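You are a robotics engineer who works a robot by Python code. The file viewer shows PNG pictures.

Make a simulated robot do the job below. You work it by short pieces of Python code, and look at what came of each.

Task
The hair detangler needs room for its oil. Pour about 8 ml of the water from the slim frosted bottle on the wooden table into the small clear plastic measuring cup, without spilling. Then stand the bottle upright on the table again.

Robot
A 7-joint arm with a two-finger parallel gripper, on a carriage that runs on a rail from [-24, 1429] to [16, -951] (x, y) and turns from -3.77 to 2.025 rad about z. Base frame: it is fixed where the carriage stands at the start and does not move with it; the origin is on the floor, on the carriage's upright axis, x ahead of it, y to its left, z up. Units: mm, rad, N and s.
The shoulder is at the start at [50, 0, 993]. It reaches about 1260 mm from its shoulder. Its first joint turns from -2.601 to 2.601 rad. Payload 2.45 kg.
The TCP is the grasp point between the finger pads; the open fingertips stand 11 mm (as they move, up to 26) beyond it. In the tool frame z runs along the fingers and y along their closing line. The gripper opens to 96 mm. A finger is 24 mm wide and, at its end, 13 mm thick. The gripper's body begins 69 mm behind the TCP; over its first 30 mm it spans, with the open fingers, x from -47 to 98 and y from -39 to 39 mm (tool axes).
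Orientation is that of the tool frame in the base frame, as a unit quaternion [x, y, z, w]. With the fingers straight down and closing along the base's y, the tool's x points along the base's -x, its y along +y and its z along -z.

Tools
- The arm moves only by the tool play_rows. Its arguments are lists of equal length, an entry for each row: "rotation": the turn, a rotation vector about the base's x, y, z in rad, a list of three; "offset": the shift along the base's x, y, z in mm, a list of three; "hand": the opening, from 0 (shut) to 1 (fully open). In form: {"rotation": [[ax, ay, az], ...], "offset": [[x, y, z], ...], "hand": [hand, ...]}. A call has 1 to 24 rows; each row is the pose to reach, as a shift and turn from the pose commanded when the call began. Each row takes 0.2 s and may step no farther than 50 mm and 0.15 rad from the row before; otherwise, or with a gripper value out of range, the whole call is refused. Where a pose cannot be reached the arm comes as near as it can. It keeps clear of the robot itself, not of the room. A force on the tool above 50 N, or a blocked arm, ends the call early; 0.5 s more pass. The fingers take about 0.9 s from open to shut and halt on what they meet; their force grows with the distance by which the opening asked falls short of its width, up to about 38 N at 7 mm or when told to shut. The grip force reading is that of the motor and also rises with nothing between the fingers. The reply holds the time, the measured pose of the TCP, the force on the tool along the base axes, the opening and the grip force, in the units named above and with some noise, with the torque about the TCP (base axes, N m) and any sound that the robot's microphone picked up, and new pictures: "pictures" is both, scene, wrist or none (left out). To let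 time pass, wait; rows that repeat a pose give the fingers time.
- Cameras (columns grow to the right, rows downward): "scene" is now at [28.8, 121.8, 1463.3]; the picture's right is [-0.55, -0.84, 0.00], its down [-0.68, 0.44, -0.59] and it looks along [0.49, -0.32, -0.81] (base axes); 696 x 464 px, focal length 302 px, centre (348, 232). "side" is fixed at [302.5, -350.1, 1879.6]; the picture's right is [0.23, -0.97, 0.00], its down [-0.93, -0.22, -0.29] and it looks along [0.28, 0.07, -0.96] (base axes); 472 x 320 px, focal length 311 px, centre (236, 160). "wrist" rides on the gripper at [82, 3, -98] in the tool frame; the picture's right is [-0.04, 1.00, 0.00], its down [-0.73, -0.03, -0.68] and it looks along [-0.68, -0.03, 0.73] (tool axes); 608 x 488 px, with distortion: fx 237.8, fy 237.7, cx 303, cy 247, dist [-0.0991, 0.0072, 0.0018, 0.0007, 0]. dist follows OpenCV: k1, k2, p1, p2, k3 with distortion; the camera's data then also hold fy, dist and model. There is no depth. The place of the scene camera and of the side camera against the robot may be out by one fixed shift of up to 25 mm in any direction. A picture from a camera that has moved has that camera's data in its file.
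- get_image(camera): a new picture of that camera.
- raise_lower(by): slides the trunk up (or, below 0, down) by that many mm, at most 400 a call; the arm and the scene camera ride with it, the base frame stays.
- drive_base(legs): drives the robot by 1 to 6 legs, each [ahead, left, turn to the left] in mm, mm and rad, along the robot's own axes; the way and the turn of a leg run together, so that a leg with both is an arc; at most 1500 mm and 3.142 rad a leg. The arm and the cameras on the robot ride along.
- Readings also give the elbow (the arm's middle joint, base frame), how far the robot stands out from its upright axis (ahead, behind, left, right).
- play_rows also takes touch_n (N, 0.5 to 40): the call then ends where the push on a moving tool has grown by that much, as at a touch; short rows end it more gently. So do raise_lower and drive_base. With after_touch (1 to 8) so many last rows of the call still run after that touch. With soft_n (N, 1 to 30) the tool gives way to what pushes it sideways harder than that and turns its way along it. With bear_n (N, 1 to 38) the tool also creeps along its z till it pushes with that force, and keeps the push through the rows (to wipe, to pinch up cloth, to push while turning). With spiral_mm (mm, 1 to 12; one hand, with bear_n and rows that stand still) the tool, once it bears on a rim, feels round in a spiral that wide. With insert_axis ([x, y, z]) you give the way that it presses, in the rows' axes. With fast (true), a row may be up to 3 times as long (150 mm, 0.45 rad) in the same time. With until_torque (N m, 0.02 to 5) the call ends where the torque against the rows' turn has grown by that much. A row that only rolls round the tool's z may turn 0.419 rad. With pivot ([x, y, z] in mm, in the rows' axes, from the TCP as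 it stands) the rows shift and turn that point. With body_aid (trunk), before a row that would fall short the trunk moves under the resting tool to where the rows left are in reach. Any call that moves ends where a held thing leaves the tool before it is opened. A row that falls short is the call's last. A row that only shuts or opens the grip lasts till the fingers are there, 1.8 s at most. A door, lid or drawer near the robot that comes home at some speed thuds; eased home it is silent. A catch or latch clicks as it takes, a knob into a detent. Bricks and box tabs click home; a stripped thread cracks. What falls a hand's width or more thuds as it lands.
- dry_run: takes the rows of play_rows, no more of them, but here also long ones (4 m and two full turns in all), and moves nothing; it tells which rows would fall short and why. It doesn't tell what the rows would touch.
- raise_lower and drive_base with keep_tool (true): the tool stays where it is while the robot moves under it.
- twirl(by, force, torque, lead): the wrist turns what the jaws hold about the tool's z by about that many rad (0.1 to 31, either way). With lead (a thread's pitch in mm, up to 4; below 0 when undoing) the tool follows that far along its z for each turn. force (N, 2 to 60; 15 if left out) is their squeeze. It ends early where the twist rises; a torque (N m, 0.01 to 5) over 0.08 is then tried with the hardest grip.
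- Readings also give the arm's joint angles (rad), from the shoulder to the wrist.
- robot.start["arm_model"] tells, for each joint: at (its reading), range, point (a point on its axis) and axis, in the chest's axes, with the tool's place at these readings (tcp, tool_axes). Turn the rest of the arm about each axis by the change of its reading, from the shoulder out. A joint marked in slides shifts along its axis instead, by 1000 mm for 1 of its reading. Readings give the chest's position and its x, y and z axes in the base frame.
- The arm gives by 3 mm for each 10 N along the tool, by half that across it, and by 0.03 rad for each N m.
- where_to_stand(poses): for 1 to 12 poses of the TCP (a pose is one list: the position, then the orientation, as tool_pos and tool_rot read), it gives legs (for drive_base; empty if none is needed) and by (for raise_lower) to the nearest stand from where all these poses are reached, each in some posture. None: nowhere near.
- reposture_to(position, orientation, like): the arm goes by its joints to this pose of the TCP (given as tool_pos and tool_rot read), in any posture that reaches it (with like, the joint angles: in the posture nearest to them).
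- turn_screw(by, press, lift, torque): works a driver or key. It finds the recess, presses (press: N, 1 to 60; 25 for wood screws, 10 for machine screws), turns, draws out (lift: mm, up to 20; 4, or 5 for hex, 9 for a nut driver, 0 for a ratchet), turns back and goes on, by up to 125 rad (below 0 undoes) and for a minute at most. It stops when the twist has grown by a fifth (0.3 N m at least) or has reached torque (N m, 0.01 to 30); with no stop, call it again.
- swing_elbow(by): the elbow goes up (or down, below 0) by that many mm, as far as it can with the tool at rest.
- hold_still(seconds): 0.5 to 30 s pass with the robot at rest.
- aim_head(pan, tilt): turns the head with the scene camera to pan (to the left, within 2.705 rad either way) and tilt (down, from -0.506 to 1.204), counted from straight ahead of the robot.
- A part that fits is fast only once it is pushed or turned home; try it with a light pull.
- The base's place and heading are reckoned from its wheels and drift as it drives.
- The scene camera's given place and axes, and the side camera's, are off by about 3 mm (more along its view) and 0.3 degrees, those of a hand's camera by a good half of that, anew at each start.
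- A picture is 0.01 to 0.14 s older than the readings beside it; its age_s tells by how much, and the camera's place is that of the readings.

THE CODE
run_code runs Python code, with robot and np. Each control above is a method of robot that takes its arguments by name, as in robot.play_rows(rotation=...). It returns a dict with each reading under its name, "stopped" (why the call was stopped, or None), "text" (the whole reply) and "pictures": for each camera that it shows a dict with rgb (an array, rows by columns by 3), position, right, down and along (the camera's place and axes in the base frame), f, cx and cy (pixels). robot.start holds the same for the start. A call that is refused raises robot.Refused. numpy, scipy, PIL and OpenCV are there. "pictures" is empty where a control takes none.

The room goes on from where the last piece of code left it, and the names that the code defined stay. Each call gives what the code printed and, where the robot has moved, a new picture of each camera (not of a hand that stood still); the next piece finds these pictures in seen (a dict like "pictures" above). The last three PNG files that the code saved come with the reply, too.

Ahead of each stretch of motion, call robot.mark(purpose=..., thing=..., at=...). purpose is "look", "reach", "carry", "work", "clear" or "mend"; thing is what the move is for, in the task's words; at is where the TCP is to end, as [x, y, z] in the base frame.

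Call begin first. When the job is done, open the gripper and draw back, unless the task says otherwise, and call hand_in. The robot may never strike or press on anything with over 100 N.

Request:
begin()

```text
The code runs in /workdir/runs/start0.
time_s: 0.0
tool_pos: [694.7, 23.2, 1039.2]
tool_rot: [0.001, 1.0, 0.0, 0.001]
wrist_force: [0.4, 0.6, -0.1]
ft_torque: [0.01, 0.0, 0.01]
grip_width: 96.0
grasp_force: 0.1
joint angles: [-0.037, 1.958, 0.119, 0.119, 0.0, -1.958, 0.037]
elbow: [602.0, 18.0, 1216.8]
trunk travel left (down, up): [-498.0, 212.0]
robot x, y, heading: [1.8, 3.0, -0.0]
stands out: [742.0, 218.0, 1641.0, 1163.0]
chest position: [0.3, 0.8, 993.3]
chest axes: [[1.0, 0.0, 0.0], [0.0, 1.0, 0.0], [0.0, 0.0, 1.0]]
head pan, tilt: [-0.579, 0.937]
at 0 s; pictures: scene, wrist, side
```

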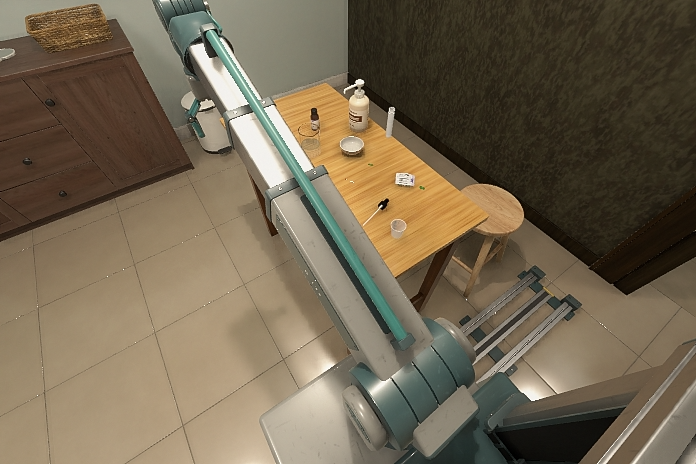

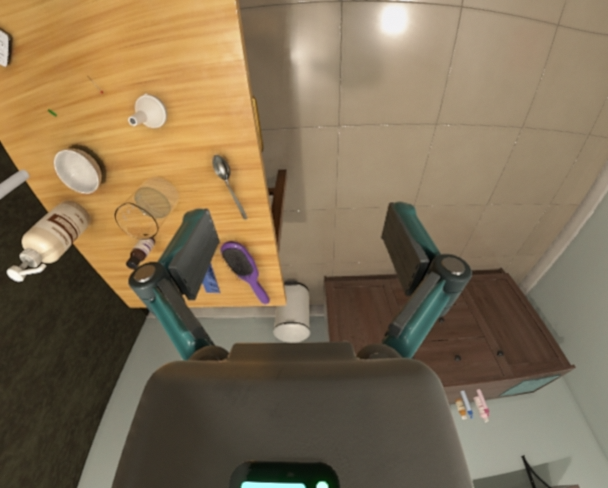

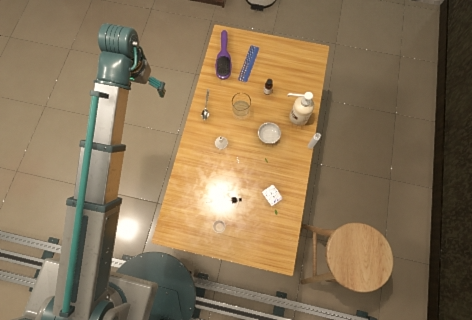

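```python
from PIL import Image
import cv2, json
print(robot.start.keys())
print(robot.start['arm_model'])
for k,p in robot.start['pictures'].items():
    print(k,{a:b for a,b in p.items() if a!='rgb'})
def crop(p,box,s,name):
    im=Image.fromarray(p['rgb'] if isinstance(p,dict) else p).crop(box)
    im=im.resize((im.width*s,im.height*s),Image.BICUBIC); im.save(name)
P0=robot.start['pictures']
crop(P0['scene'],(280,60,500,280),5,'a.png')
crop(P0['side'],(150,20,350,280),4,'b.png')
```

```text
dict_keys(['stopped', 'text', 'time_s', 'tool_pos', 'tool_rot', 'wrist_force', 'ft_torque', 'grip_width', 'grasp_force', 'joint angles', 'elbow', 'trunk travel left (down, up)', 'robot x, y, heading', 'stands out', 'chest position', 'chest axes', 'head pan, tilt', 'pictures', 'arm_model'])
{'at': [-0.03613, 1.95808, 0.11833, 0.11833, 0.0, -1.95826, 0.0363], 'range': [[-2.56563, 2.56563], [0.66323, 2.40855], [0.0, 0.29671], [0.0, 0.29671], [-2.86234, 2.86234], [-2.00713, 2.00713], [-3.00197, 3.00197]], 'point': [[50.0, 0.0, -130.0], [50.0, 0.0, 0.0], [474.1, 15.3, 173.2], [602.2, 20.0, 225.4], [602.2, 20.0, 225.4], [694.7, 23.3, 263.2], [694.7, 23.3, 198.2]], 'axis': [[0.0, 0.0, -1.0], [0.0361, -0.9993, 0.0], [0.9253, 0.0335, 0.3778], [0.9253, 0.0335, 0.3778], [0.9253, 0.0335, 0.3778], [0.0361, -0.9993, 0.0001], [0.0, -0.0001, -1.0]], 'slides': [False, False, True, True, False, False, False], 'tcp': [694.7, 23.3, 46.6], 'tool_axes': [[-1.0, 0.0001, 0.0], [0.0001, 1.0, -0.0001], [0.0, -0.0001, -1.0]]}
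scene {'position': array([  28.8,  121.8, 1463.3]), 'right': array([-0.5472, -0.837 ,  0.    ]), 'down': array([-0.675 ,  0.4413, -0.5914]), 'along': array([ 0.495 , -0.3236, -0.8064]), 'f': 301.7, 'cx': 348.0, 'cy': 232.0, 'age_s': 0.081}
wrist {'position': array([ 612.6,   27.2, 1138.3]), 'right': array([4.060e-02, 9.992e-01, 5.000e-04]), 'down': array([ 0.7345, -0.0302,  0.678 ]), 'along': array([ 0.6774, -0.0272, -0.7351]), 'f': 237.8, 'cx': 303.0, 'cy': 247.0, 'fy': 237.7, 'dist': array([-0.0991,  0.0072,  0.0018,  0.0007,  0.    ]), 'model': 'radial', 'age_s': 0.063}
side {'position': array([ 302.5, -350.1, 1879.6]), 'right': array([ 0.2318, -0.9728,  0.    ]), 'down': array([-0.9319, -0.2221, -0.2866]), 'along': array([ 0.2788,  0.0664, -0.958 ]), 'f': 311.1, 'cx': 236.0, 'cy': 160.0, 'age_s': 0.066}
at 0 s; pictures: a.png, b.png
```

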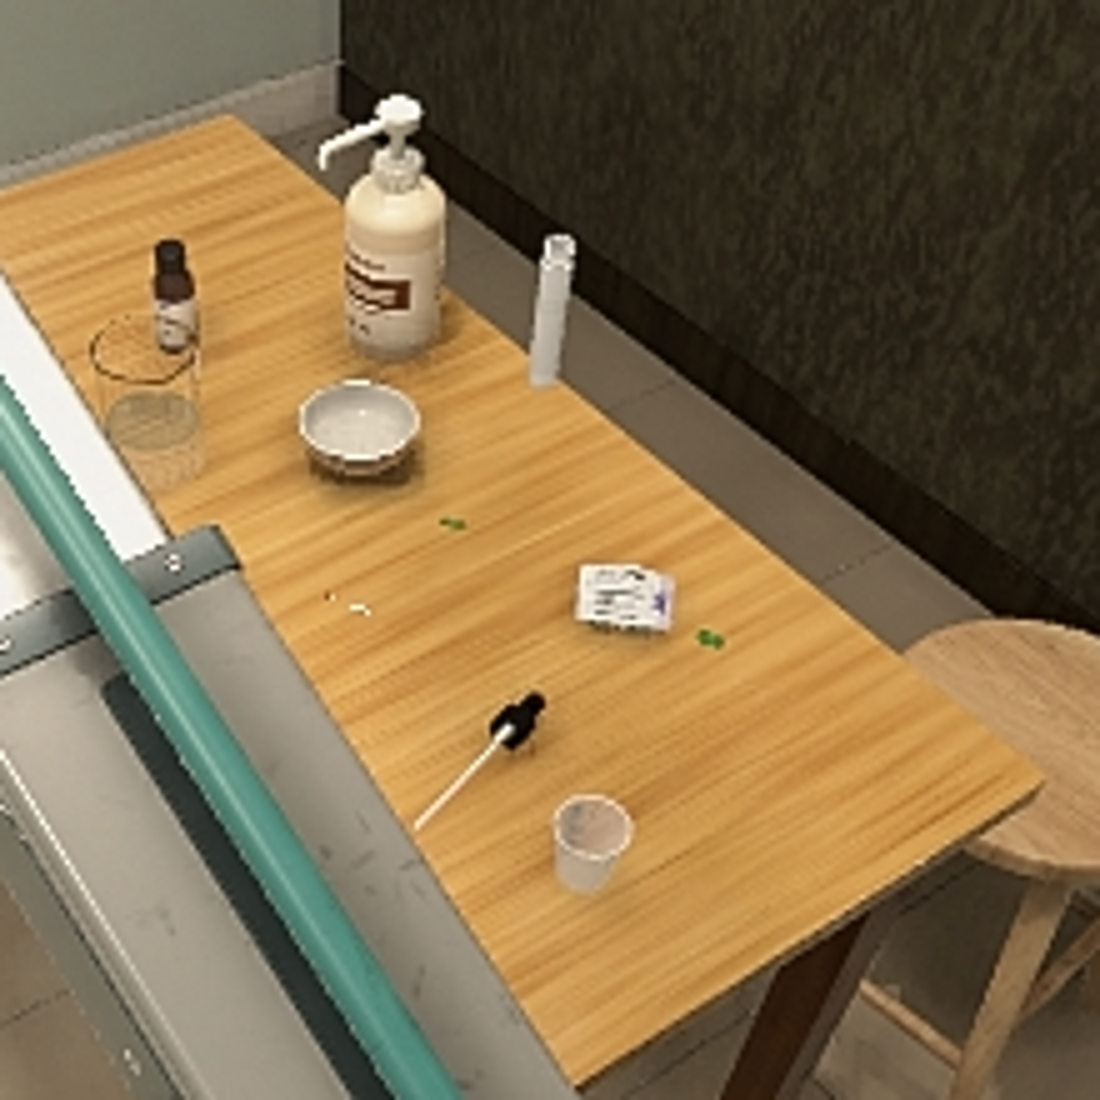

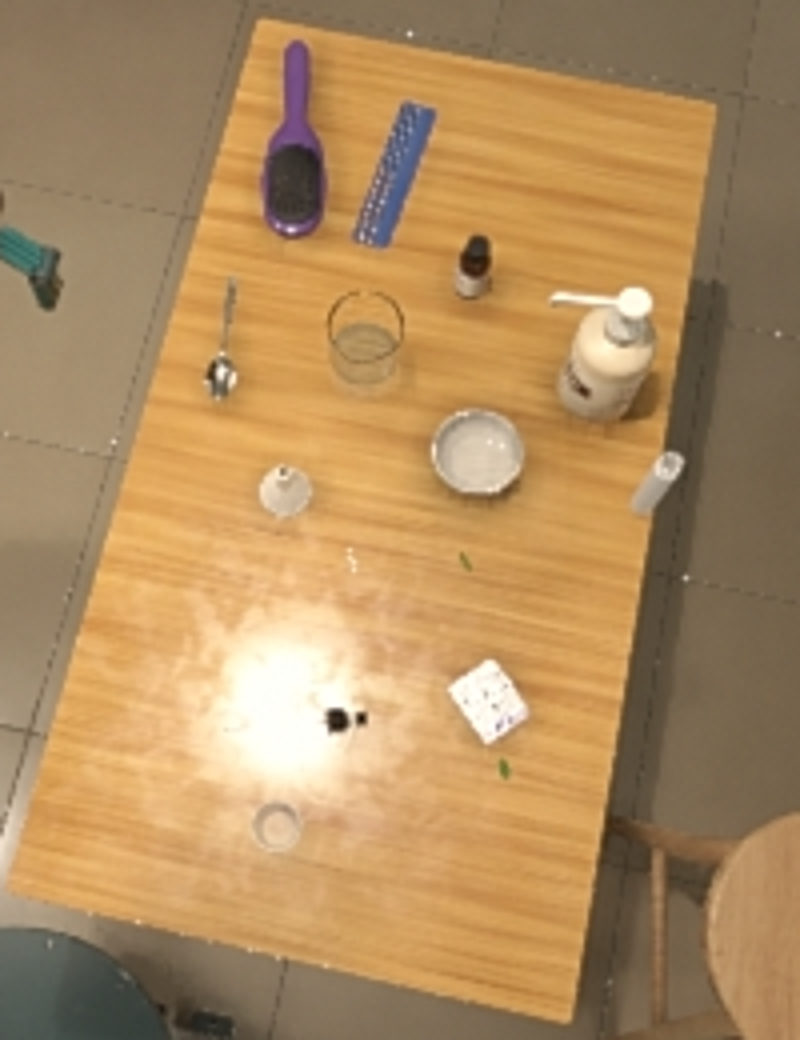

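```python
from scipy.spatial.transform import Rotation as R
from scipy.optimize import least_squares
from PIL import ImageDraw
def ray(p,u,v):
    if 'dist' in p:
        K=np.array([[p['f'],0,p['cx']],[0,p['fy'],p['cy']],[0,0,1]])
        x,y=cv2.undistortPointsIter(np.array([[[u,v]]],float),K,np.array(p['dist']),None,None,(3,100,1e-9))[0,0]
    else:
        x,y=(u-p['cx'])/p['f'],(v-p['cy'])/p['f']
    d=p['along']+x*p['right']+y*p['down']
    return np.array(p['position']),d/np.linalg.norm(d)
def proj(p,X):
    X=np.atleast_2d(X)-p['position']
    z=X@p['along'];x=X@p['right']/z;y=X@p['down']/z
    if 'dist' in p:
        k1,k2,p1,p2,k3=p['dist'];r2=x*x+y*y
        s=1+k1*r2+k2*r2**2+k3*r2**3
        x,y=x*s+2*p1*x*y+p2*(r2+2*x*x),y*s+p1*(r2+2*y*y)+2*p2*x*y
    return np.c_[p['cx']+p['f']*x,p['cy']+p.get('fy',p['f'])*y]
def tri(*rs):
    A=np.zeros((3,3));b=np.zeros(3)
    for o,d in rs:
        M=np.eye(3)-np.outer(d,d);A+=M;b+=M@o
    X=np.linalg.solve(A,b)
    return X,[round(float(np.linalg.norm(np.cross(X-o,d))),1) for o,d in rs]
def onz(p,u,v,z):
    o,d=ray(p,u,v);return o+d*(z-o[2])/d[2]
def avg(cam,n=6):
    ims=[]
    for i in range(n):
        r=robot.get_image(camera=cam)
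        p=r['pictures'][cam];ims.append(p['rgb'].astype(float))
    p=dict(p);p['f32']=np.mean(ims,0);p['rgb']=np.clip(p['f32']+.5,0,255).astype(np.uint8);return p
def gcrop(p,box,s,name=None,step=10,gain=None):
    a=p['rgb']
    im=Image.fromarray(a).crop(box)
    if gain:
        b=np.asarray(im).astype(float);b=(b-gain[0])/(gain[1]-gain[0])*255;im=Image.fromarray(np.clip(b,0,255).astype(np.uint8))
    im=im.resize((im.width*s,im.height*s),Image.BICUBIC)
    d=ImageDraw.Draw(im)
    for u in range((box[0]//step+1)*step,box[2],step):
        x=(u-box[0]+.5)*s;d.line([(x,0),(x,8)],fill='red');d.text((x+2,8),str(u),fill='red')
    for v in range((box[1]//step+1)*step,box[3],step):
        y=(v-box[1]+.5)*s;d.line([(0,y),(8,y)],fill='red');d.text((10,y-5),str(v),fill='red')
    if name: im.save(name)
    return im
def hcat(ims,name):
    W=sum(i.width for i in ims);H=max(i.height for i in ims)
    o=Image.new('RGB',(W,H));x=0
    for i in ims:o.paste(i,(x,0));x+=i.width
    o.save(name)
np.set_printoptions(precision=3,suppress=True)
S0=avg('scene');D0=avg('side');W0=avg('wrist')
hcat([gcrop(S0,(375,100,405,145),16),gcrop(S0,(383,208,415,245),16)],'a.png')
hcat([gcrop(D0,(298,125,328,158),16),gcrop(D0,(204,212,235,242),16)],'b.png')
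gcrop(W0,(0,80,300,320),4,'c.png',20)
```

```text
at 0 s; pictures: a.png, b.png, c.png
```

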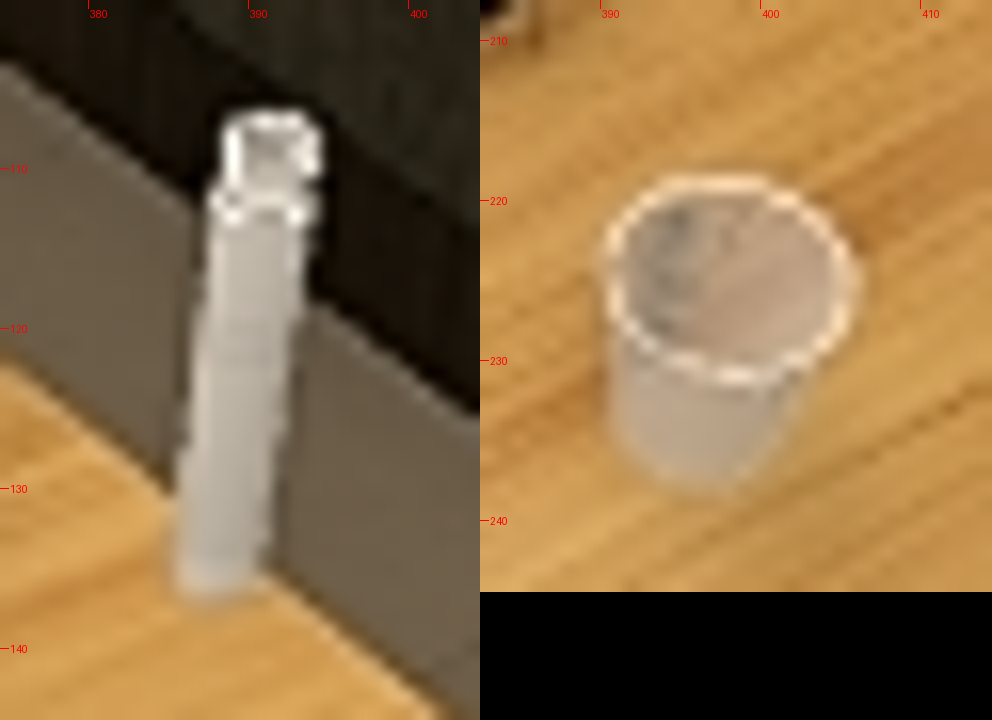

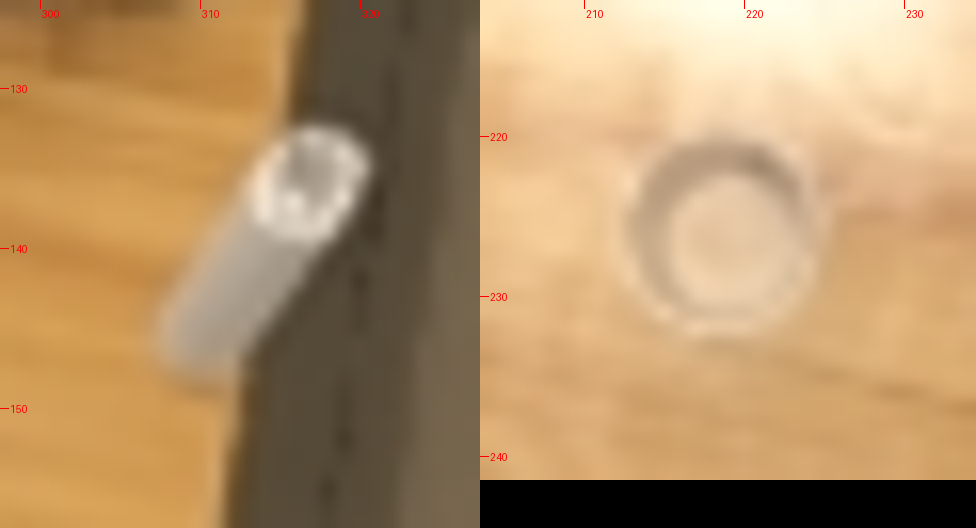

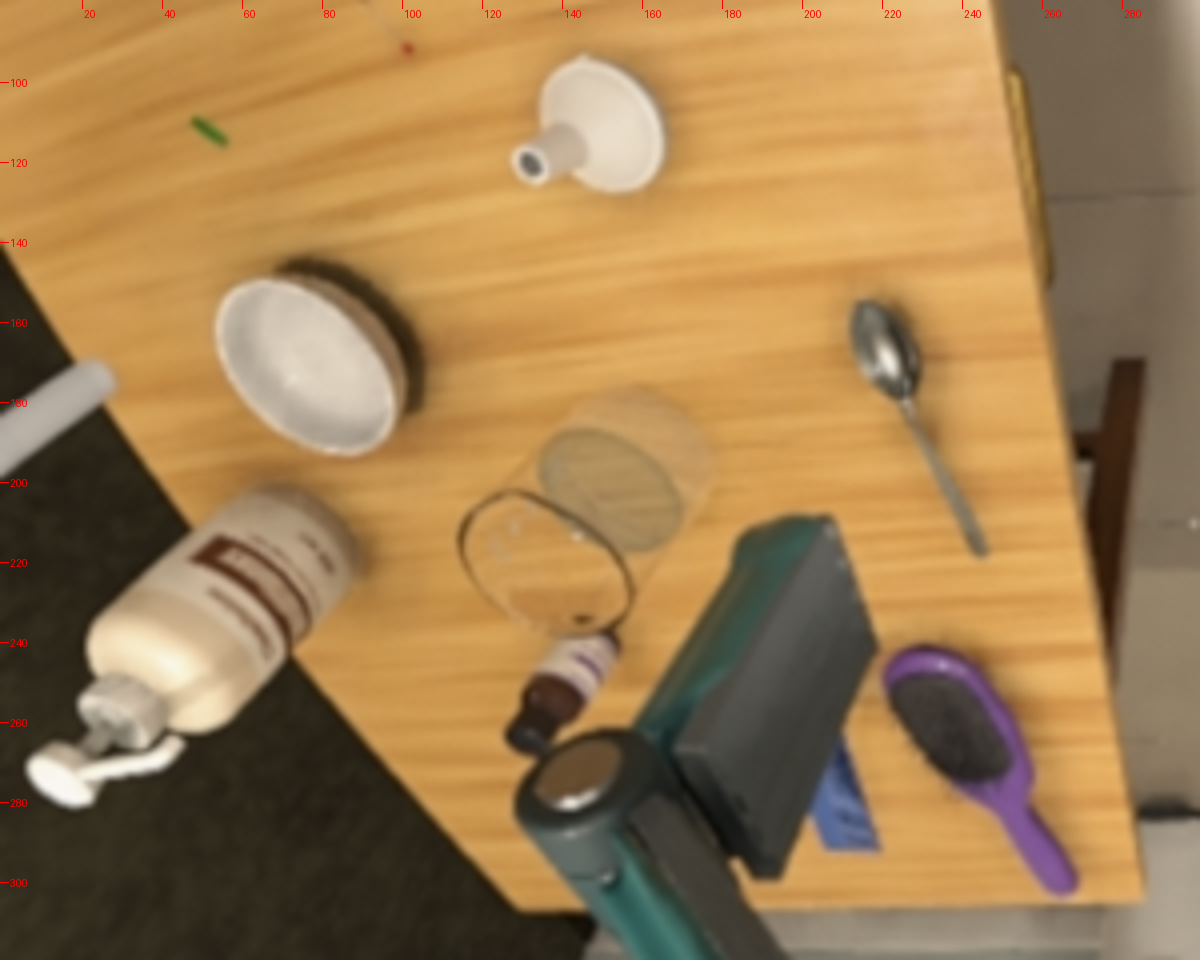

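```python
def sa(x,y): return (280+x/5-.5,60+y/5-.5)
def sb(x,y): return (150+x/4-.5,20+y/4-.5)
def sw(x,y): return (x/4-.5,80+y/4-.5)
F={'btop':((391.5,108.7),(317.6,135),None),
'bbot':((388.3,135),(310.3,145.8),sw(95,380)),
'cuptop':((398,225),(218.7,226),None),
'cupbot':((396.2,233.5),(219.5,226.6),None),
'leaf1':(sa(453,524),sb(465,562),sw(209,131)),
'leaf2':(sa(710,639),sb(504,769),None),
'cornerNR':(sa(1044,781),sb(571,1022),None),
'cornerFR':(sa(231,114),sb(717,104),sw(519,910)),
'cornerFL':(None,sb(258,18),sw(1144,901)),
'bowl':(sa(360,421),sb(478,452),sw(309,366)),
'pump':(sa(400,108),sb(634,302),sw(60,778)),
'funnel':(None,sb(284,471),sw(530,164)),
'oil':(sa(170,248),sb(478,244),sw(528,736)),
}
for k,v in F.items():
    rs=[ray(p,*u) for p,u in zip((S0,D0,W0),v) if u is not None]
    print(k,tri(*rs), tri(*rs[:2]) if len(rs)>2 else '')
def res(x):
    out=[]
    for k,v in F.items():
        ps=[dict(S0,position=S0['position']+x[:3]),dict(D0,position=D0['position']+x[3:6]),W0]
        rs=[ray(p,*u) for p,u in zip(ps,v) if u is not None]
        X,_=tri(*rs)
        for p,u in zip(ps,v):
            if u is not None: out+=list(proj(p,X)[0]-u)
    return np.r_[out,x/20]
s=least_squares(res,np.zeros(6));print(s.x,np.std(s.fun))
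s2=least_squares(lambda x:res(np.r_[x,x]),np.zeros(3));print(s2.x,np.std(s2.fun))
for x in (s.x,np.r_[s2.x,s2.x]):
  ps=[dict(S0,position=S0['position']+x[:3]),dict(D0,position=D0['position']+x[3:6]),W0]
  for k,v in F.items():
    print(k,tri(*[ray(p,*u) for p,u in zip(ps,v) if u is not None]))
```

```text
btop (array([ 750.972, -532.965,  872.136]), [2.2, 2.2]) 
bbot (array([ 745.429, -530.859,  765.347]), [5.2, 3.1, 6.3]) (array([ 748.456, -531.988,  766.652]), [2.7, 2.7])
cuptop (array([ 375.986, -271.628,  804.945]), [1.9, 1.9]) 
cupbot (array([ 376.961, -272.219,  763.857]), [1.4, 1.4]) 
leaf1 (array([ 650.716, -378.006,  766.763]), [3.9, 3.3, 5.5]) (array([ 653.906, -379.699,  766.577]), [2.1, 2.1])
leaf2 (array([ 473.664, -452.918,  767.83 ]), [2.1, 2.1]) 
cornerNR (array([ 279.455, -551.203,  757.065]), [2.3, 2.3]) 
cornerFR (array([1203.654, -534.428,  762.576]), [8.6, 3.4, 11.1]) (array([1208.534, -533.325,  765.493]), [3.4, 3.4])
cornerFL (array([1202.74 ,  -42.01 ,  751.456]), [7.9, 7.9]) 
bowl (array([ 749.497, -367.26 ,  791.171]), [5.2, 4.1, 8.2]) (array([ 753.657, -368.858,  792.567]), [1.9, 1.9])
pump (array([ 851.559, -466.73 ,  937.332]), [7.3, 3.6, 10.5]) (array([ 853.899, -466.067,  942.921]), [1.9, 1.9])
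funnel (array([ 677.308, -200.935,  818.476]), [4.8, 4.8]) 
oil (array([ 932.992, -325.458,  840.468]), [7.6, 4.9, 11.8]) (array([ 937.89 , -325.322,  844.228]), [2.0, 2.0])
[-11.406  -9.553 -14.272  -7.369  -9.228 -10.187] 0.2531184278641381
[ -6.728  -8.08  -14.918] 0.4230079194130029
btop (array([ 744.865, -544.633,  855.224]), [0.2, 0.2])
bbot (array([ 742.536, -543.652,  750.507]), [1.1, 1.3, 1.9])
cuptop (array([ 367.44 , -281.515,  788.455]), [0.1, 0.1])
cupbot (array([ 368.413, -282.107,  747.227]), [0.6, 0.6])
leaf1 (array([ 647.157, -390.524,  749.88 ]), [0.5, 0.3, 0.7])
leaf2 (array([ 465.738, -463.84 ,  750.752]), [0.2, 0.2])
cornerNR (array([ 270.441, -562.414,  740.111]), [0.6, 0.6])
cornerFR (array([1203.574, -544.685,  749.702]), [1.6, 1.3, 0.7])
cornerFL (array([1196.14 ,  -46.919,  749.117]), [0.1, 0.1])
bowl (array([ 747.874, -379.604,  774.396]), [0.6, 0.2, 0.6])
pump (array([ 848.986, -477.608,  925.736]), [0.5, 0.2, 0.3])
funnel (array([ 676.07 , -210.052,  803.214]), [0.7, 0.7])
oil (array([ 933.257, -335.957,  825.763]), [1.1, 0.6, 1.5])
btop (array([ 744.244, -541.045,  857.218]), [2.2, 2.2])
bbot (array([ 741.857, -540.057,  753.047]), [2.6, 3.1, 1.7])
cuptop (array([ 369.258, -279.708,  790.027]), [1.9, 1.9])
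cupbot (array([ 370.233, -280.299,  748.939]), [1.4, 1.4])
leaf1 (array([ 647.064, -387.831,  752.395]), [2.2, 2.2, 0.6])
leaf2 (array([ 466.937, -460.998,  752.911]), [2.1, 2.1])
cornerNR (array([ 272.727, -559.283,  742.146]), [2.3, 2.3])
cornerFR (array([1200.04 , -540.982,  752.269]), [3.7, 3.3, 0.7])
cornerFL (array([1192.071,  -46.99 ,  751.142]), [0.7, 0.7])
bowl (array([ 747.125, -376.914,  776.821]), [2.1, 1.8, 0.7])
pump (array([ 847.628, -474.338,  927.235]), [2.0, 1.8, 0.4])
funnel (array([ 675.497, -209.674,  803.439]), [0.1, 0.1])
oil (array([ 931.295, -333.457,  827.918]), [2.7, 1.5, 1.7])
at 0 s; pictures: none, as the robot has not moved
```

```python
AM=robot.start['arm_model'];q0=np.array(AM['at']);chest=np.array([0,0,993.3])
def fk(q,full=False):
    T=np.eye(4);pts=[]
    for i in range(7):
        a=np.array(AM['axis'][i]);a/=np.linalg.norm(a);p=np.array(AM['point'][i]);d=q[i]-q0[i]
        pts.append((T@np.r_[p,1])[:3]+chest)
        M=np.eye(4)
        if AM['slides'][i]:M[:3,3]=a*d*1000
        else:
            M[:3,:3]=R.from_rotvec(a*d).as_matrix();M[:3,3]=p-M[:3,:3]@p
        T=T@M
    P=(T@np.r_[AM['tcp'],1])[:3]+chest;Rm=R.from_matrix(T[:3,:3]@np.array(AM['tool_axes']).T)
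    return (P,Rm,pts) if full else (P,Rm)
def ik(P,Rt,qs):
    ex=lambda x:np.r_[x[:3],x[2],x[3:]]
    def f(x):
        p,r=fk(ex(x));return np.r_[(p-P)/200,(r*Rt.inv()).as_rotvec()]
    s=least_squares(f,np.r_[qs[:3],qs[4:]]);return ex(s.x)
def side_R(yaw,al):
    y,a=np.radians([yaw,al])
    z=np.array([np.cos(y)*np.cos(a),np.sin(y)*np.cos(a),-np.sin(a)]);x=np.array([np.cos(y)*np.sin(a),np.sin(y)*np.sin(a),np.cos(a)])
    return R.from_matrix(np.c_[x,np.cross(z,x),z])
AL=17
def pour_R(yaw,beta,tilt):
    # tilt about the level axis of heading yaw; hand starts turned by beta about the bottle
    ax=np.array([np.cos(np.radians(yaw)),np.sin(np.radians(yaw)),0])
    return R.from_rotvec(ax*np.radians(tilt))*side_R(yaw-beta,AL)
Rg=side_R(-62,AL);B=np.array([744,-544,750.]);C=np.array([368,-282,750.])
G=B+[0,0,55]
qg=ik(G,Rg,np.array([.5,1.4,.15,.15,-1.4,-.6,-1.4]));print('grasp',qg,fk(qg,1)[2][5])
Ppre=G-Rg.apply([0,0,85]);qp=ik(Ppre,Rg,qg);print('pre',Ppre,qp,fk(qp,1)[2][5])
bt=np.array([np.cos(np.radians(AL)),0,-np.sin(np.radians(AL))])
for yaw in (-80,-90,-100,-110,-120,-130):
  for beta in (20,30):
    q=qg
    for t in (0,40,70,90):
        Rt=pour_R(yaw,beta,t);mouth=C+[0,0,57+max(0,80-t)*1.2];P=mouth-Rt.apply(bt*51)
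        q=ik(P,Rt,q);print(yaw,beta,t,q,fk(q,1)[2][5].round())
```

```text
grasp [ 0.544  1.393  0.124  0.124 -1.287 -0.536 -1.725] [ 646.769 -361.105  868.334]
pre [ 705.839 -472.229  829.852] [ 0.478  1.413  0.088  0.088 -1.276 -0.604 -1.725] [ 608.607 -289.334  893.185]
-80 20 0 [ 0.217  1.359 -0.045 -0.045 -1.288 -1.47  -1.38 ] [404. -78. 915.]
-80 20 40 [ 0.245  1.33  -0.055 -0.055 -1.18  -1.156 -0.759] [380. -82. 910.]
-80 20 70 [ 0.289  1.248 -0.067 -0.067 -1.288 -0.866 -0.182] [347. -88. 890.]
-80 20 90 [ 0.328  1.189 -0.075 -0.075 -1.499 -0.706  0.309] [322. -92. 878.]
-80 30 0 [ 0.221  1.377 -0.027 -0.027 -1.254 -1.635 -1.348] [439. -87. 915.]
-80 30 40 [ 0.255  1.404 -0.043 -0.043 -1.033 -1.299 -0.825] [407. -93. 931.]
-80 30 70 [ 0.315  1.351 -0.063 -0.063 -1.006 -0.933 -0.393] [ 360. -101.  921.]
-80 30 90 [ 0.373  1.297 -0.077 -0.077 -1.108 -0.669 -0.027] [ 325. -107.  911.]
-90 20 0 [ 0.221  1.377 -0.027 -0.027 -1.254 -1.635 -1.348] [439. -87. 915.]
-90 20 40 [ 0.235  1.352 -0.038 -0.038 -1.156 -1.329 -0.706] [414. -87. 910.]
-90 20 70 [ 0.258  1.277 -0.051 -0.051 -1.247 -1.061 -0.144] [381. -87. 890.]
-90 20 90 [ 0.279  1.222 -0.061 -0.061 -1.41  -0.917  0.297] [356. -87. 878.]
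-90 30 0 [ 0.239  1.393 -0.01  -0.01  -1.22  -1.785 -1.312] [ 472. -103.  915.]
-90 30 40 [ 0.258  1.417 -0.026 -0.026 -1.02  -1.451 -0.747] [ 439. -103.  931.]
-90 30 70 [ 0.292  1.37  -0.048 -0.048 -1.018 -1.107 -0.291] [ 392. -103.  921.]
-90 30 90 [ 0.324  1.32  -0.064 -0.064 -1.127 -0.873  0.08 ] [ 356. -103.  911.]
-100 20 0 [ 0.239  1.393 -0.01  -0.01  -1.22  -1.785 -1.312] [ 472. -103.  915.]
-100 20 40 [ 0.243  1.37  -0.021 -0.021 -1.129 -1.485 -0.654] [447. -98. 910.]
-100 20 70 [ 0.249  1.302 -0.035 -0.035 -1.212 -1.236 -0.105] [414. -93. 890.]
-100 20 90 [ 0.254  1.253 -0.045 -0.045 -1.348 -1.108  0.304] [390. -88. 878.]
-100 30 0 [ 0.267  1.405  0.007  0.007 -1.184 -1.924 -1.27 ] [ 501. -123.  915.]
-100 30 40 [ 0.274  1.429 -0.01  -0.01  -1.001 -1.59  -0.674] [ 469. -118.  931.]
-100 30 70 [ 0.286  1.386 -0.032 -0.032 -1.016 -1.266 -0.205] [ 423. -109.  921.]
-100 30 90 [ 0.297  1.34  -0.049 -0.049 -1.125 -1.058  0.159] [ 387. -103.  911.]
-110 20 0 [ 0.267  1.405  0.007  0.007 -1.184 -1.924 -1.27 ] [ 501. -123.  915.]
-110 20 40 [ 0.262  1.385 -0.005 -0.005 -1.1   -1.628 -0.6  ] [ 478. -115.  910.]
-110 20 70 [ 0.255  1.323 -0.019 -0.019 -1.179 -1.395 -0.064] [ 446. -103.  890.]
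-110 20 90 [ 0.249  1.279 -0.029 -0.029 -1.301 -1.28   0.321] [423. -95. 878.]
-110 30 0 [ 0.303  1.416  0.023  0.023 -1.142 -2.054 -1.221] [ 527. -149.  915.]
-110 30 40 [ 0.3    1.438  0.006  0.006 -0.974 -1.718 -0.6  ] [ 496. -138.  931.]
-110 30 70 [ 0.294  1.399 -0.017 -0.017 -1.004 -1.412 -0.127] [ 452. -122.  921.]
-110 30 90 [ 0.289  1.358 -0.034 -0.034 -1.112 -1.227  0.227] [ 418. -109.  911.]
-120 20 0 [ 0.303  1.416  0.023  0.023 -1.142 -2.054 -1.221] [ 527. -149.  915.]
-120 20 40 [ 0.291  1.397  0.011  0.011 -1.067 -1.761 -0.544] [ 505. -137.  910.]
-120 20 70 [ 0.274  1.341 -0.003 -0.003 -1.147 -1.541 -0.02 ] [ 476. -120.  890.]
-120 20 90 [ 0.259  1.302 -0.013 -0.013 -1.26  -1.438  0.346] [ 455. -107.  878.]
-120 30 0 [ 0.345  1.424  0.037  0.037 -1.091 -2.176 -1.163] [ 547. -178.  915.]
-120 30 40 [ 0.333  1.446  0.02   0.02  -0.941 -1.837 -0.524] [ 520. -162.  931.]
-120 30 70 [ 0.313  1.41  -0.002 -0.002 -0.985 -1.547 -0.053] [ 478. -139.  921.]
-120 30 90 [ 0.295  1.374 -0.019 -0.019 -1.095 -1.381  0.29 ] [ 447. -120.  911.]
-130 20 0 [ 0.345  1.424  0.037  0.037 -1.091 -2.176 -1.163] [ 547. -178.  915.]
-130 20 40 [ 0.328  1.407  0.026  0.026 -1.029 -1.884 -0.483] [ 529. -163.  910.]
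-130 20 70 [ 0.302  1.356  0.013  0.013 -1.113 -1.676  0.028] [ 503. -141.  890.]
-130 20 90 [ 0.281  1.32   0.003  0.003 -1.223 -1.584  0.376] [ 484. -125.  878.]
-130 30 0 [ 0.391  1.431  0.05   0.05  -1.029 -2.29  -1.091] [ 563. -211.  915.]
-130 30 40 [ 0.372  1.452  0.034  0.034 -0.899 -1.948 -0.444] [ 538. -191.  931.]
-130 30 70 [ 0.34   1.42   0.012  0.012 -0.959 -1.672  0.021] [ 502. -160.  921.]
-130 30 90 [ 0.312  1.387 -0.004 -0.004 -1.072 -1.524  0.351] [ 474. -137.  911.]
at 0 s; pictures: none, as the robot has not moved
```

```python
cmdP=np.array([694.7,23.3,1039.9]);cmdR=R.from_quat([0,1,0,0]);cmdH=1.0
def mkrows(poses,hands):
    if np.isscalar(hands):hands=[hands]*len(poses)
    return dict(rotation=[(r*cmdR.inv()).as_rotvec().tolist() for p,r in poses],offset=[(np.array(p)-cmdP).tolist() for p,r in poses],hand=[float(h) for h in hands])
def steps(poses):
    ps=[(cmdP,cmdR)]+list(poses)
    return max(np.linalg.norm(a[0]-b[0]) for a,b in zip(ps,ps[1:])),max((a[1]*b[1].inv()).magnitude() for a,b in zip(ps,ps[1:]))
def play(poses,hands,**kw):
    global cmdP,cmdR,last
    r=robot.play_rows(**mkrows(poses,hands),**kw);last=r
    if r['stopped']:
        print('STOPPED',r['stopped']);cmdP=np.array(r['tool_pos']);cmdR=R.from_quat(r['tool_rot'])
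    else: cmdP,cmdR=np.array(poses[-1][0]),poses[-1][1]
    return r
def ease(n,a=3,b=3):
    v=np.ones(n)
    for i in range(a):v[i]=min(v[i],(i+1)/(a+1))
    for i in range(b):v[n-1-i]=min(v[n-1-i],(i+1)/(b+1))
    return np.cumsum(v)/v.sum()
Ppre=G-Rg.apply([0,0,80])+[0,0,5];qp=ik(Ppre,Rg,qg)
path=[]
for s in ease(24,2,3):
    q=q0+(qp-q0)*s
    p,r,pts=fk(q,1);path.append((p,r));print(round(s,2),p.round(),pts[5].round())
print(steps(path))
print(robot.dry_run(**mkrows(path,np.linspace(1,.6,24)))['text'])
```

```text
0.02 [ 699.   14. 1034.] [ 696.   18. 1251.]
0.05 [ 707.   -4. 1023.] [ 699.    8. 1239.]
0.09 [ 718.  -33. 1008.] [ 702.   -8. 1222.]
0.14 [727. -62. 993.] [ 705.  -24. 1205.]
0.19 [735. -92. 979.] [ 707.  -40. 1188.]
0.23 [ 741. -121.  967.] [ 708.  -56. 1170.]
0.28 [ 746. -151.  955.] [ 708.  -72. 1153.]
0.33 [ 749. -181.  945.] [ 707.  -88. 1136.]
0.37 [ 750. -210.  935.] [ 706. -104. 1119.]
0.42 [ 751. -238.  927.] [ 704. -119. 1102.]
0.47 [ 751. -265.  919.] [ 700. -135. 1085.]
0.51 [ 749. -291.  911.] [ 696. -151. 1068.]
0.56 [ 747. -316.  905.] [ 692. -166. 1051.]
0.6 [ 744. -339.  898.] [ 686. -181. 1034.]
0.65 [ 741. -361.  892.] [ 680. -196. 1017.]
0.7 [ 738. -382.  886.] [ 673. -210. 1001.]
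0.74 [ 734. -401.  879.] [ 665. -224.  984.]
0.79 [ 729. -418.  872.] [ 657. -238.  968.]
0.84 [ 725. -434.  865.] [ 648. -251.  952.]
0.88 [ 720. -448.  857.] [ 638. -264.  936.]
0.93 [ 716. -461.  848.] [ 627. -276.  920.]
0.97 [ 712. -469.  841.] [ 619. -285.  908.]
0.99 [ 709. -474.  836.] [ 614. -291.  901.]
1.0 [ 708. -476.  833.] [ 611. -294.  897.]
(np.float64(34.30432658818393), 0.1396510250636742)
every row is in reach
at 0 s; pictures: scene, wrist, side
```

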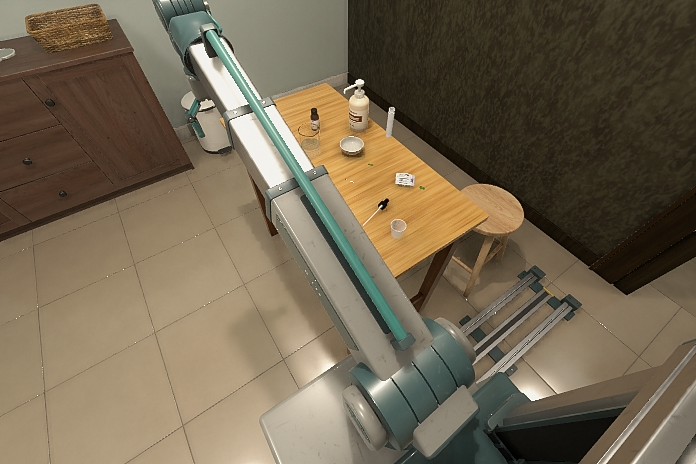

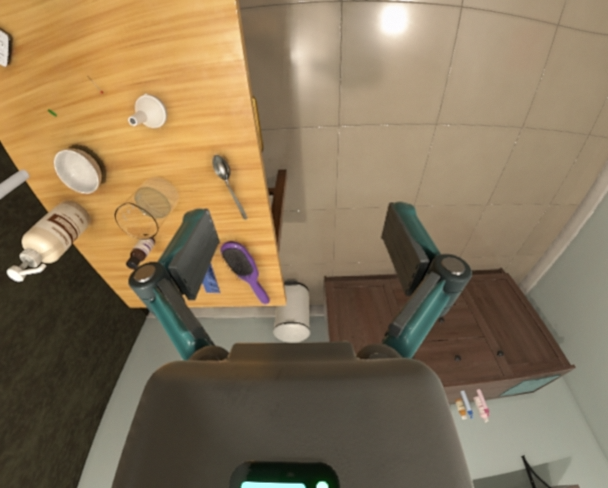

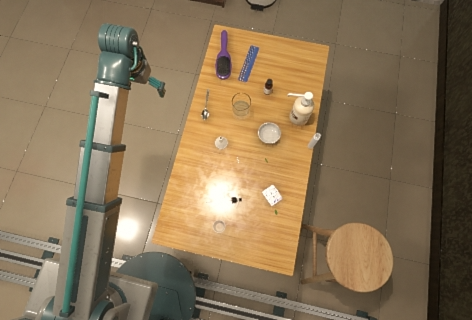

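```python
shS=np.array([-11.4,-9.55,-14.3]);shD=np.array([-7.4,-9.2,-10.2])
S0c=dict(S0,position=S0['position']+shS);D0c=dict(D0,position=D0['position']+shD)
noz=tri(ray(S0c,*sa(325,160)),ray(D0c,*sb(553,300)),ray(W0,*sw(180,745)));print(noz)
ss=ease(24,2,3)
path2=[(p+np.array([-35*np.sin(np.pi*s),0,0]),r) for (p,r),s in zip(path,ss)]
hands=np.interp(ss,[0,.5,1],[1,.6,.6])
dmin=min(np.linalg.norm(p+r.apply(o)-noz[0]) for p,r in path2 for o in ([0,50,10],[0,-50,10],[0,60,-40],[0,-60,-40],[98,39,-69],[98,-39,-69],[-47,39,-69],[-47,-39,-69]))
print(dmin,steps(path2))
assert dmin>45
robot.mark(purpose='reach',thing='slim frosted bottle',at=G.tolist())
r=play(path2,hands);print(r['text'])
W1=avg('wrist');gcrop(W1,(200,20,410,280),4,'a.png',20)
```

```text
(array([ 844.612, -412.256,  910.361]), [2.0, 1.2, 1.6])
91.6503141600166 (np.float64(33.05774883104053), 0.1396510250636742)
time_s: 5.3
tool_pos: [708.4, -476.6, 832.5]
tool_rot: [0.689, -0.414, 0.51, 0.306]
wrist_force: [0.2, 0.6, 0.7]
ft_torque: [0.02, -0.03, 0.02]
grip_width: 57.1
grasp_force: 0.1
joint angles: [0.482, 1.419, 0.091, 0.091, -1.265, -0.6, -1.737]
elbow: [521.7, -248.3, 910.6]
joints allow a turn about the tool's z of: [4.712, -1.222]
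trunk travel left (down, up): [-498.0, 212.0]
robot x, y, heading: [1.8, 3.0, -0.0]
stands out: [757.0, 219.0, 1641.0, 1163.0]
chest position: [0.3, 0.8, 993.3]
chest axes: [[1.0, 0.0, 0.0], [0.0, 1.0, 0.0], [0.0, 0.0, 1.0]]
head pan, tilt: [-0.579, 0.937]
at 5 s; pictures: scene, wrist, side, a.png
```

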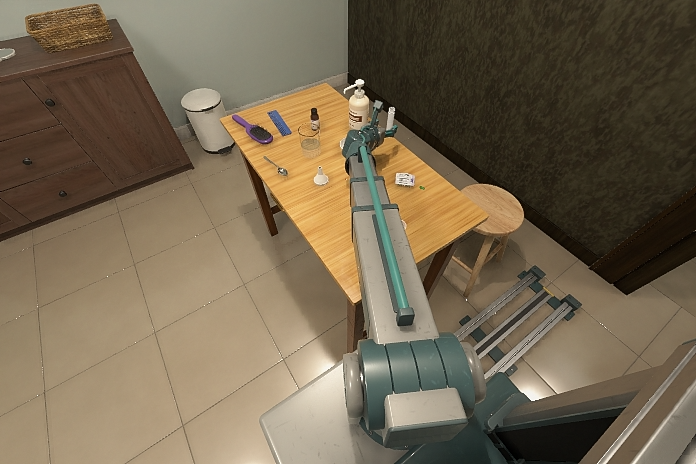

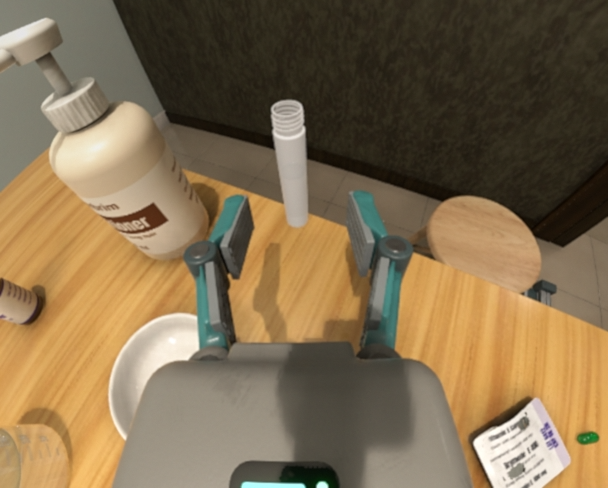

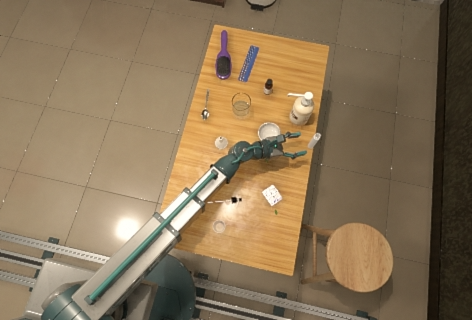

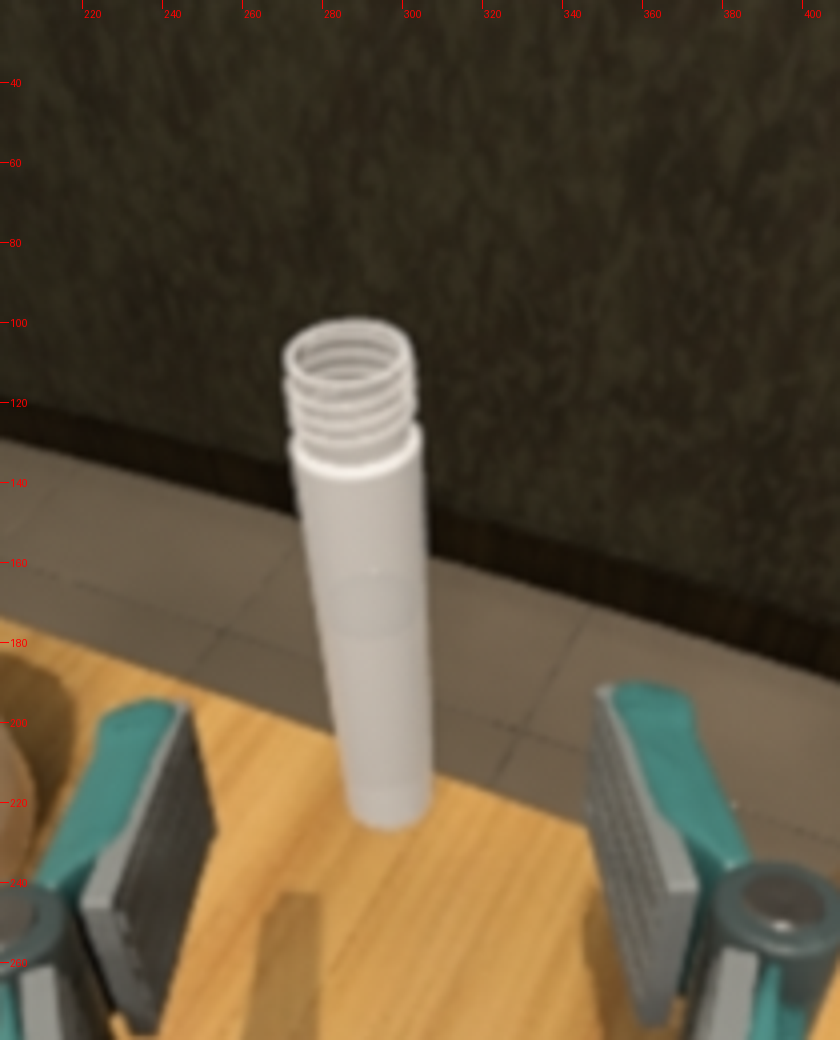

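```python
def avg(cam,n=6):
    ims=[];ps=[]
    for i in range(n):
        p=robot.get_image(camera=cam)['pictures'][cam];ims.append(p['rgb'].astype(float));ps.append(p)
    p=dict(p);p['f32']=np.mean(ims,0);p['rgb']=np.clip(p['f32']+.5,0,255).astype(np.uint8)
    for k in ('position','right','down','along'):p[k]=np.mean([x[k] for x in ps],0)
    return p
W1=avg('wrist',12)
print({a:b for a,b in W1.items() if a not in('rgb','f32')})
hcat([gcrop(W1,(260,92,320,235),7),gcrop(W1,(260,92,320,235),7,gain=(150,215))],'a.png')
```

```text
{'position': array([ 671.6, -415. ,  939.7]), 'right': array([-0.887, -0.46 , -0.039]), 'down': array([-0.38 ,  0.776, -0.503]), 'along': array([ 0.262, -0.432, -0.863]), 'f': 237.8, 'cx': 303.0, 'cy': 247.0, 'fy': 237.7, 'dist': array([-0.099,  0.007,  0.002,  0.001,  0.   ]), 'model': 'radial', 'age_s': 0.093}
at 5 s; pictures: a.png
```

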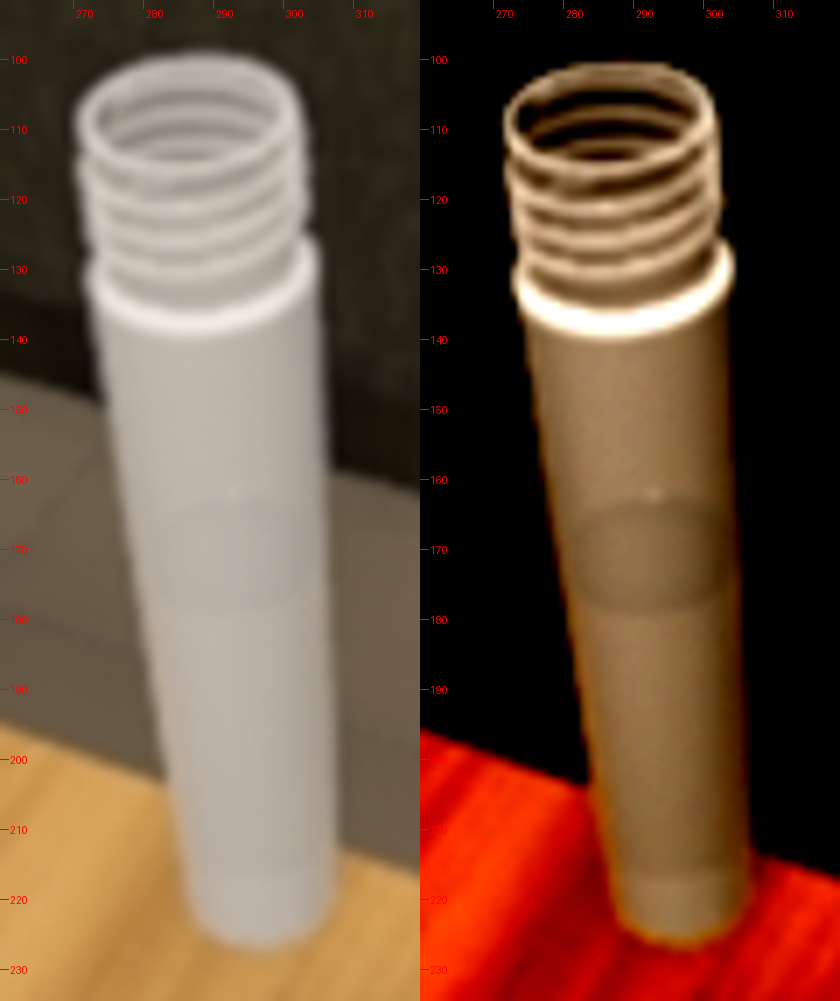

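```python
gcrop(W1,(460,385,608,488),6,'a.png');
hcat([gcrop(W0,(0,15,40,75),10),gcrop(D0,(255,180,295,220),14)],'b.png')
def e7(x,y):return (260+x/7-.5,92+y/7-.5)
top=[e7(*a) for a in [(76,120),(100,80),(150,57),(200,52),(250,59),(290,85),(301,110)]]
bot=[e7(*a) for a in [(190,905),(210,935),(260,949),(305,938),(333,905)]]
left=[e7(*a) for a in [(91,320),(105,410),(127,530),(150,670),(165,750),(180,850)]]
right=[e7(*a) for a in [(321,320),(324,410),(327,530),(331,670),(334,780)]]
wat=[e7(x-420,y) for x,y in [(572,558),(590,517),(650,497),(710,510),(732,550),(710,593),(650,613),(595,600)]]
def axdist(p,uv,c,a=np.array([0,0,1.])):
    o,d=ray(p,*uv);n=np.cross(d,a);n/=np.linalg.norm(n);return abs((np.array(c)-o)@n)
for zt in (746,748,750,752,754):
    def f(x):
        c=x[:2];o=[]
        for uv in left+right:o.append(axdist(W1,uv,[*c,0])-x[2])
        for uv in bot:o.append(np.linalg.norm(onz(W1,*uv,zt+.5)[:2]-c)-x[2])
        for uv in top:o.append(np.linalg.norm(onz(W1,*uv,zt+x[3])[:2]-c)-x[4])
        for uv in wat:o.append(np.linalg.norm(onz(W1,*uv,zt+x[5])[:2]-c)-x[6])
        return o
    s=least_squares(f,[744,-544,11,106,9,60,10]);print(zt,s.x,np.std(s.fun),np.pi*s.x[6]**2*s.x[5]/1000)
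print(tri(ray(W1,296.5,219),ray(W0,*sw(95,380))))
print(tri(ray(W1,286.5,108),ray(S0c,391.5,108.7),ray(D0c,317.6,135)))
print(tri(ray(W1,587.5,437.5),ray(S0c,*sa(710,639)),ray(D0c,*sb(504,769))))
```

```text
746 [ 751.215 -539.111   11.095  115.476    9.974   63.292    9.51 ] 0.2024789481263555 17.982134768075696
748 [ 750.391 -537.826   10.981  114.285    9.87    62.642    9.411] 0.20038289276274085 17.430884779521765
750 [ 749.567 -536.541   10.866  113.095    9.767   61.992    9.313] 0.19828683739911376 16.891017294607444
752 [ 748.743 -535.256   10.751  111.905    9.664   61.342    9.214] 0.196190782035485 16.362413564359066
754 [ 747.919 -533.971   10.636  110.715    9.561   60.692    9.116] 0.19409472667185668 15.844954846536309
(array([ 741.149, -524.976,  765.718]), [2.0, 2.0])
(array([ 748.06 , -544.271,  855.858]), [6.1, 2.8, 3.4])
(array([ 465.515, -461.841,  750.879]), [3.3, 1.4, 2.1])
at 5 s; pictures: a.png, b.png
```

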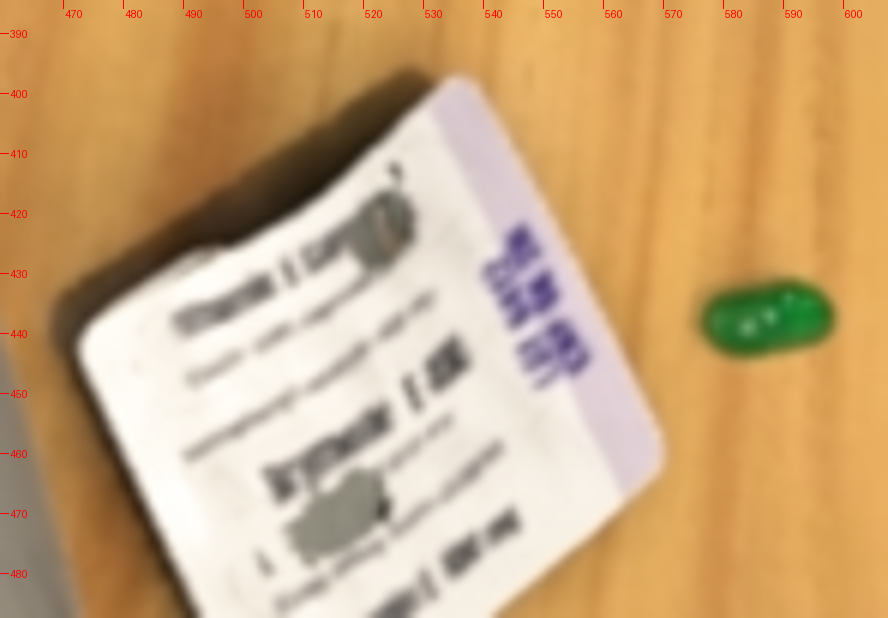

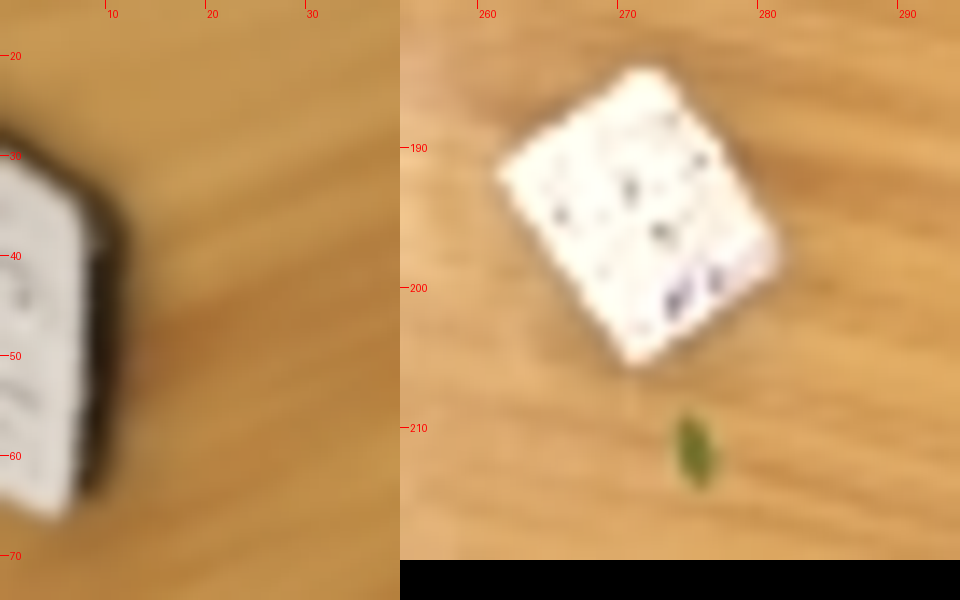

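```python
r=robot.get_image(camera='wrist');print(r.keys())
tp=np.array(last['tool_pos']);tr=R.from_quat(last['tool_rot'])
print('cmd',cmdP,(tr*cmdR.inv()).as_rotvec())
def totool(p,tp,tr):
    return dict(p,position=tr.inv().apply(p['position']-tp),**{k:tr.inv().apply(p[k]) for k in('right','down','along')})
WT=totool(W1,tp,tr);print({k:WT[k] for k in('position','right','down','along')})
WT0=totool(W0,np.array(robot.start['tool_pos']),R.from_quat(robot.start['tool_rot']));print({k:WT0[k] for k in('position','right','down','along')})
hcat([gcrop(W1,(205,185,265,285),9),gcrop(W1,(338,185,398,285),9)],'a.png')
hcat([gcrop(W0,(160,195,230,305),8),gcrop(W0,(375,195,445,305),8)],'b.png')
gcrop(W1,(0,10,230,340),3,'c.png',20)
```

```text
dict_keys(['stopped', 'text', 'taken', 'pictures'])
cmd [ 708.083 -476.451  833.39 ] [ 0.    -0.001  0.   ]
{'position': array([ 81.559,   3.476, -99.883]), 'right': array([-0.04 ,  0.999,  0.001]), 'down': array([-0.734, -0.029, -0.679]), 'along': array([-0.678, -0.028,  0.734])}
{'position': array([ 81.909,   3.836, -99.264]), 'right': array([-0.039,  0.999, -0.   ]), 'down': array([-0.736, -0.029, -0.677]), 'along': array([-0.676, -0.026,  0.736])}
at 5 s; pictures: a.png, b.png, c.png
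```

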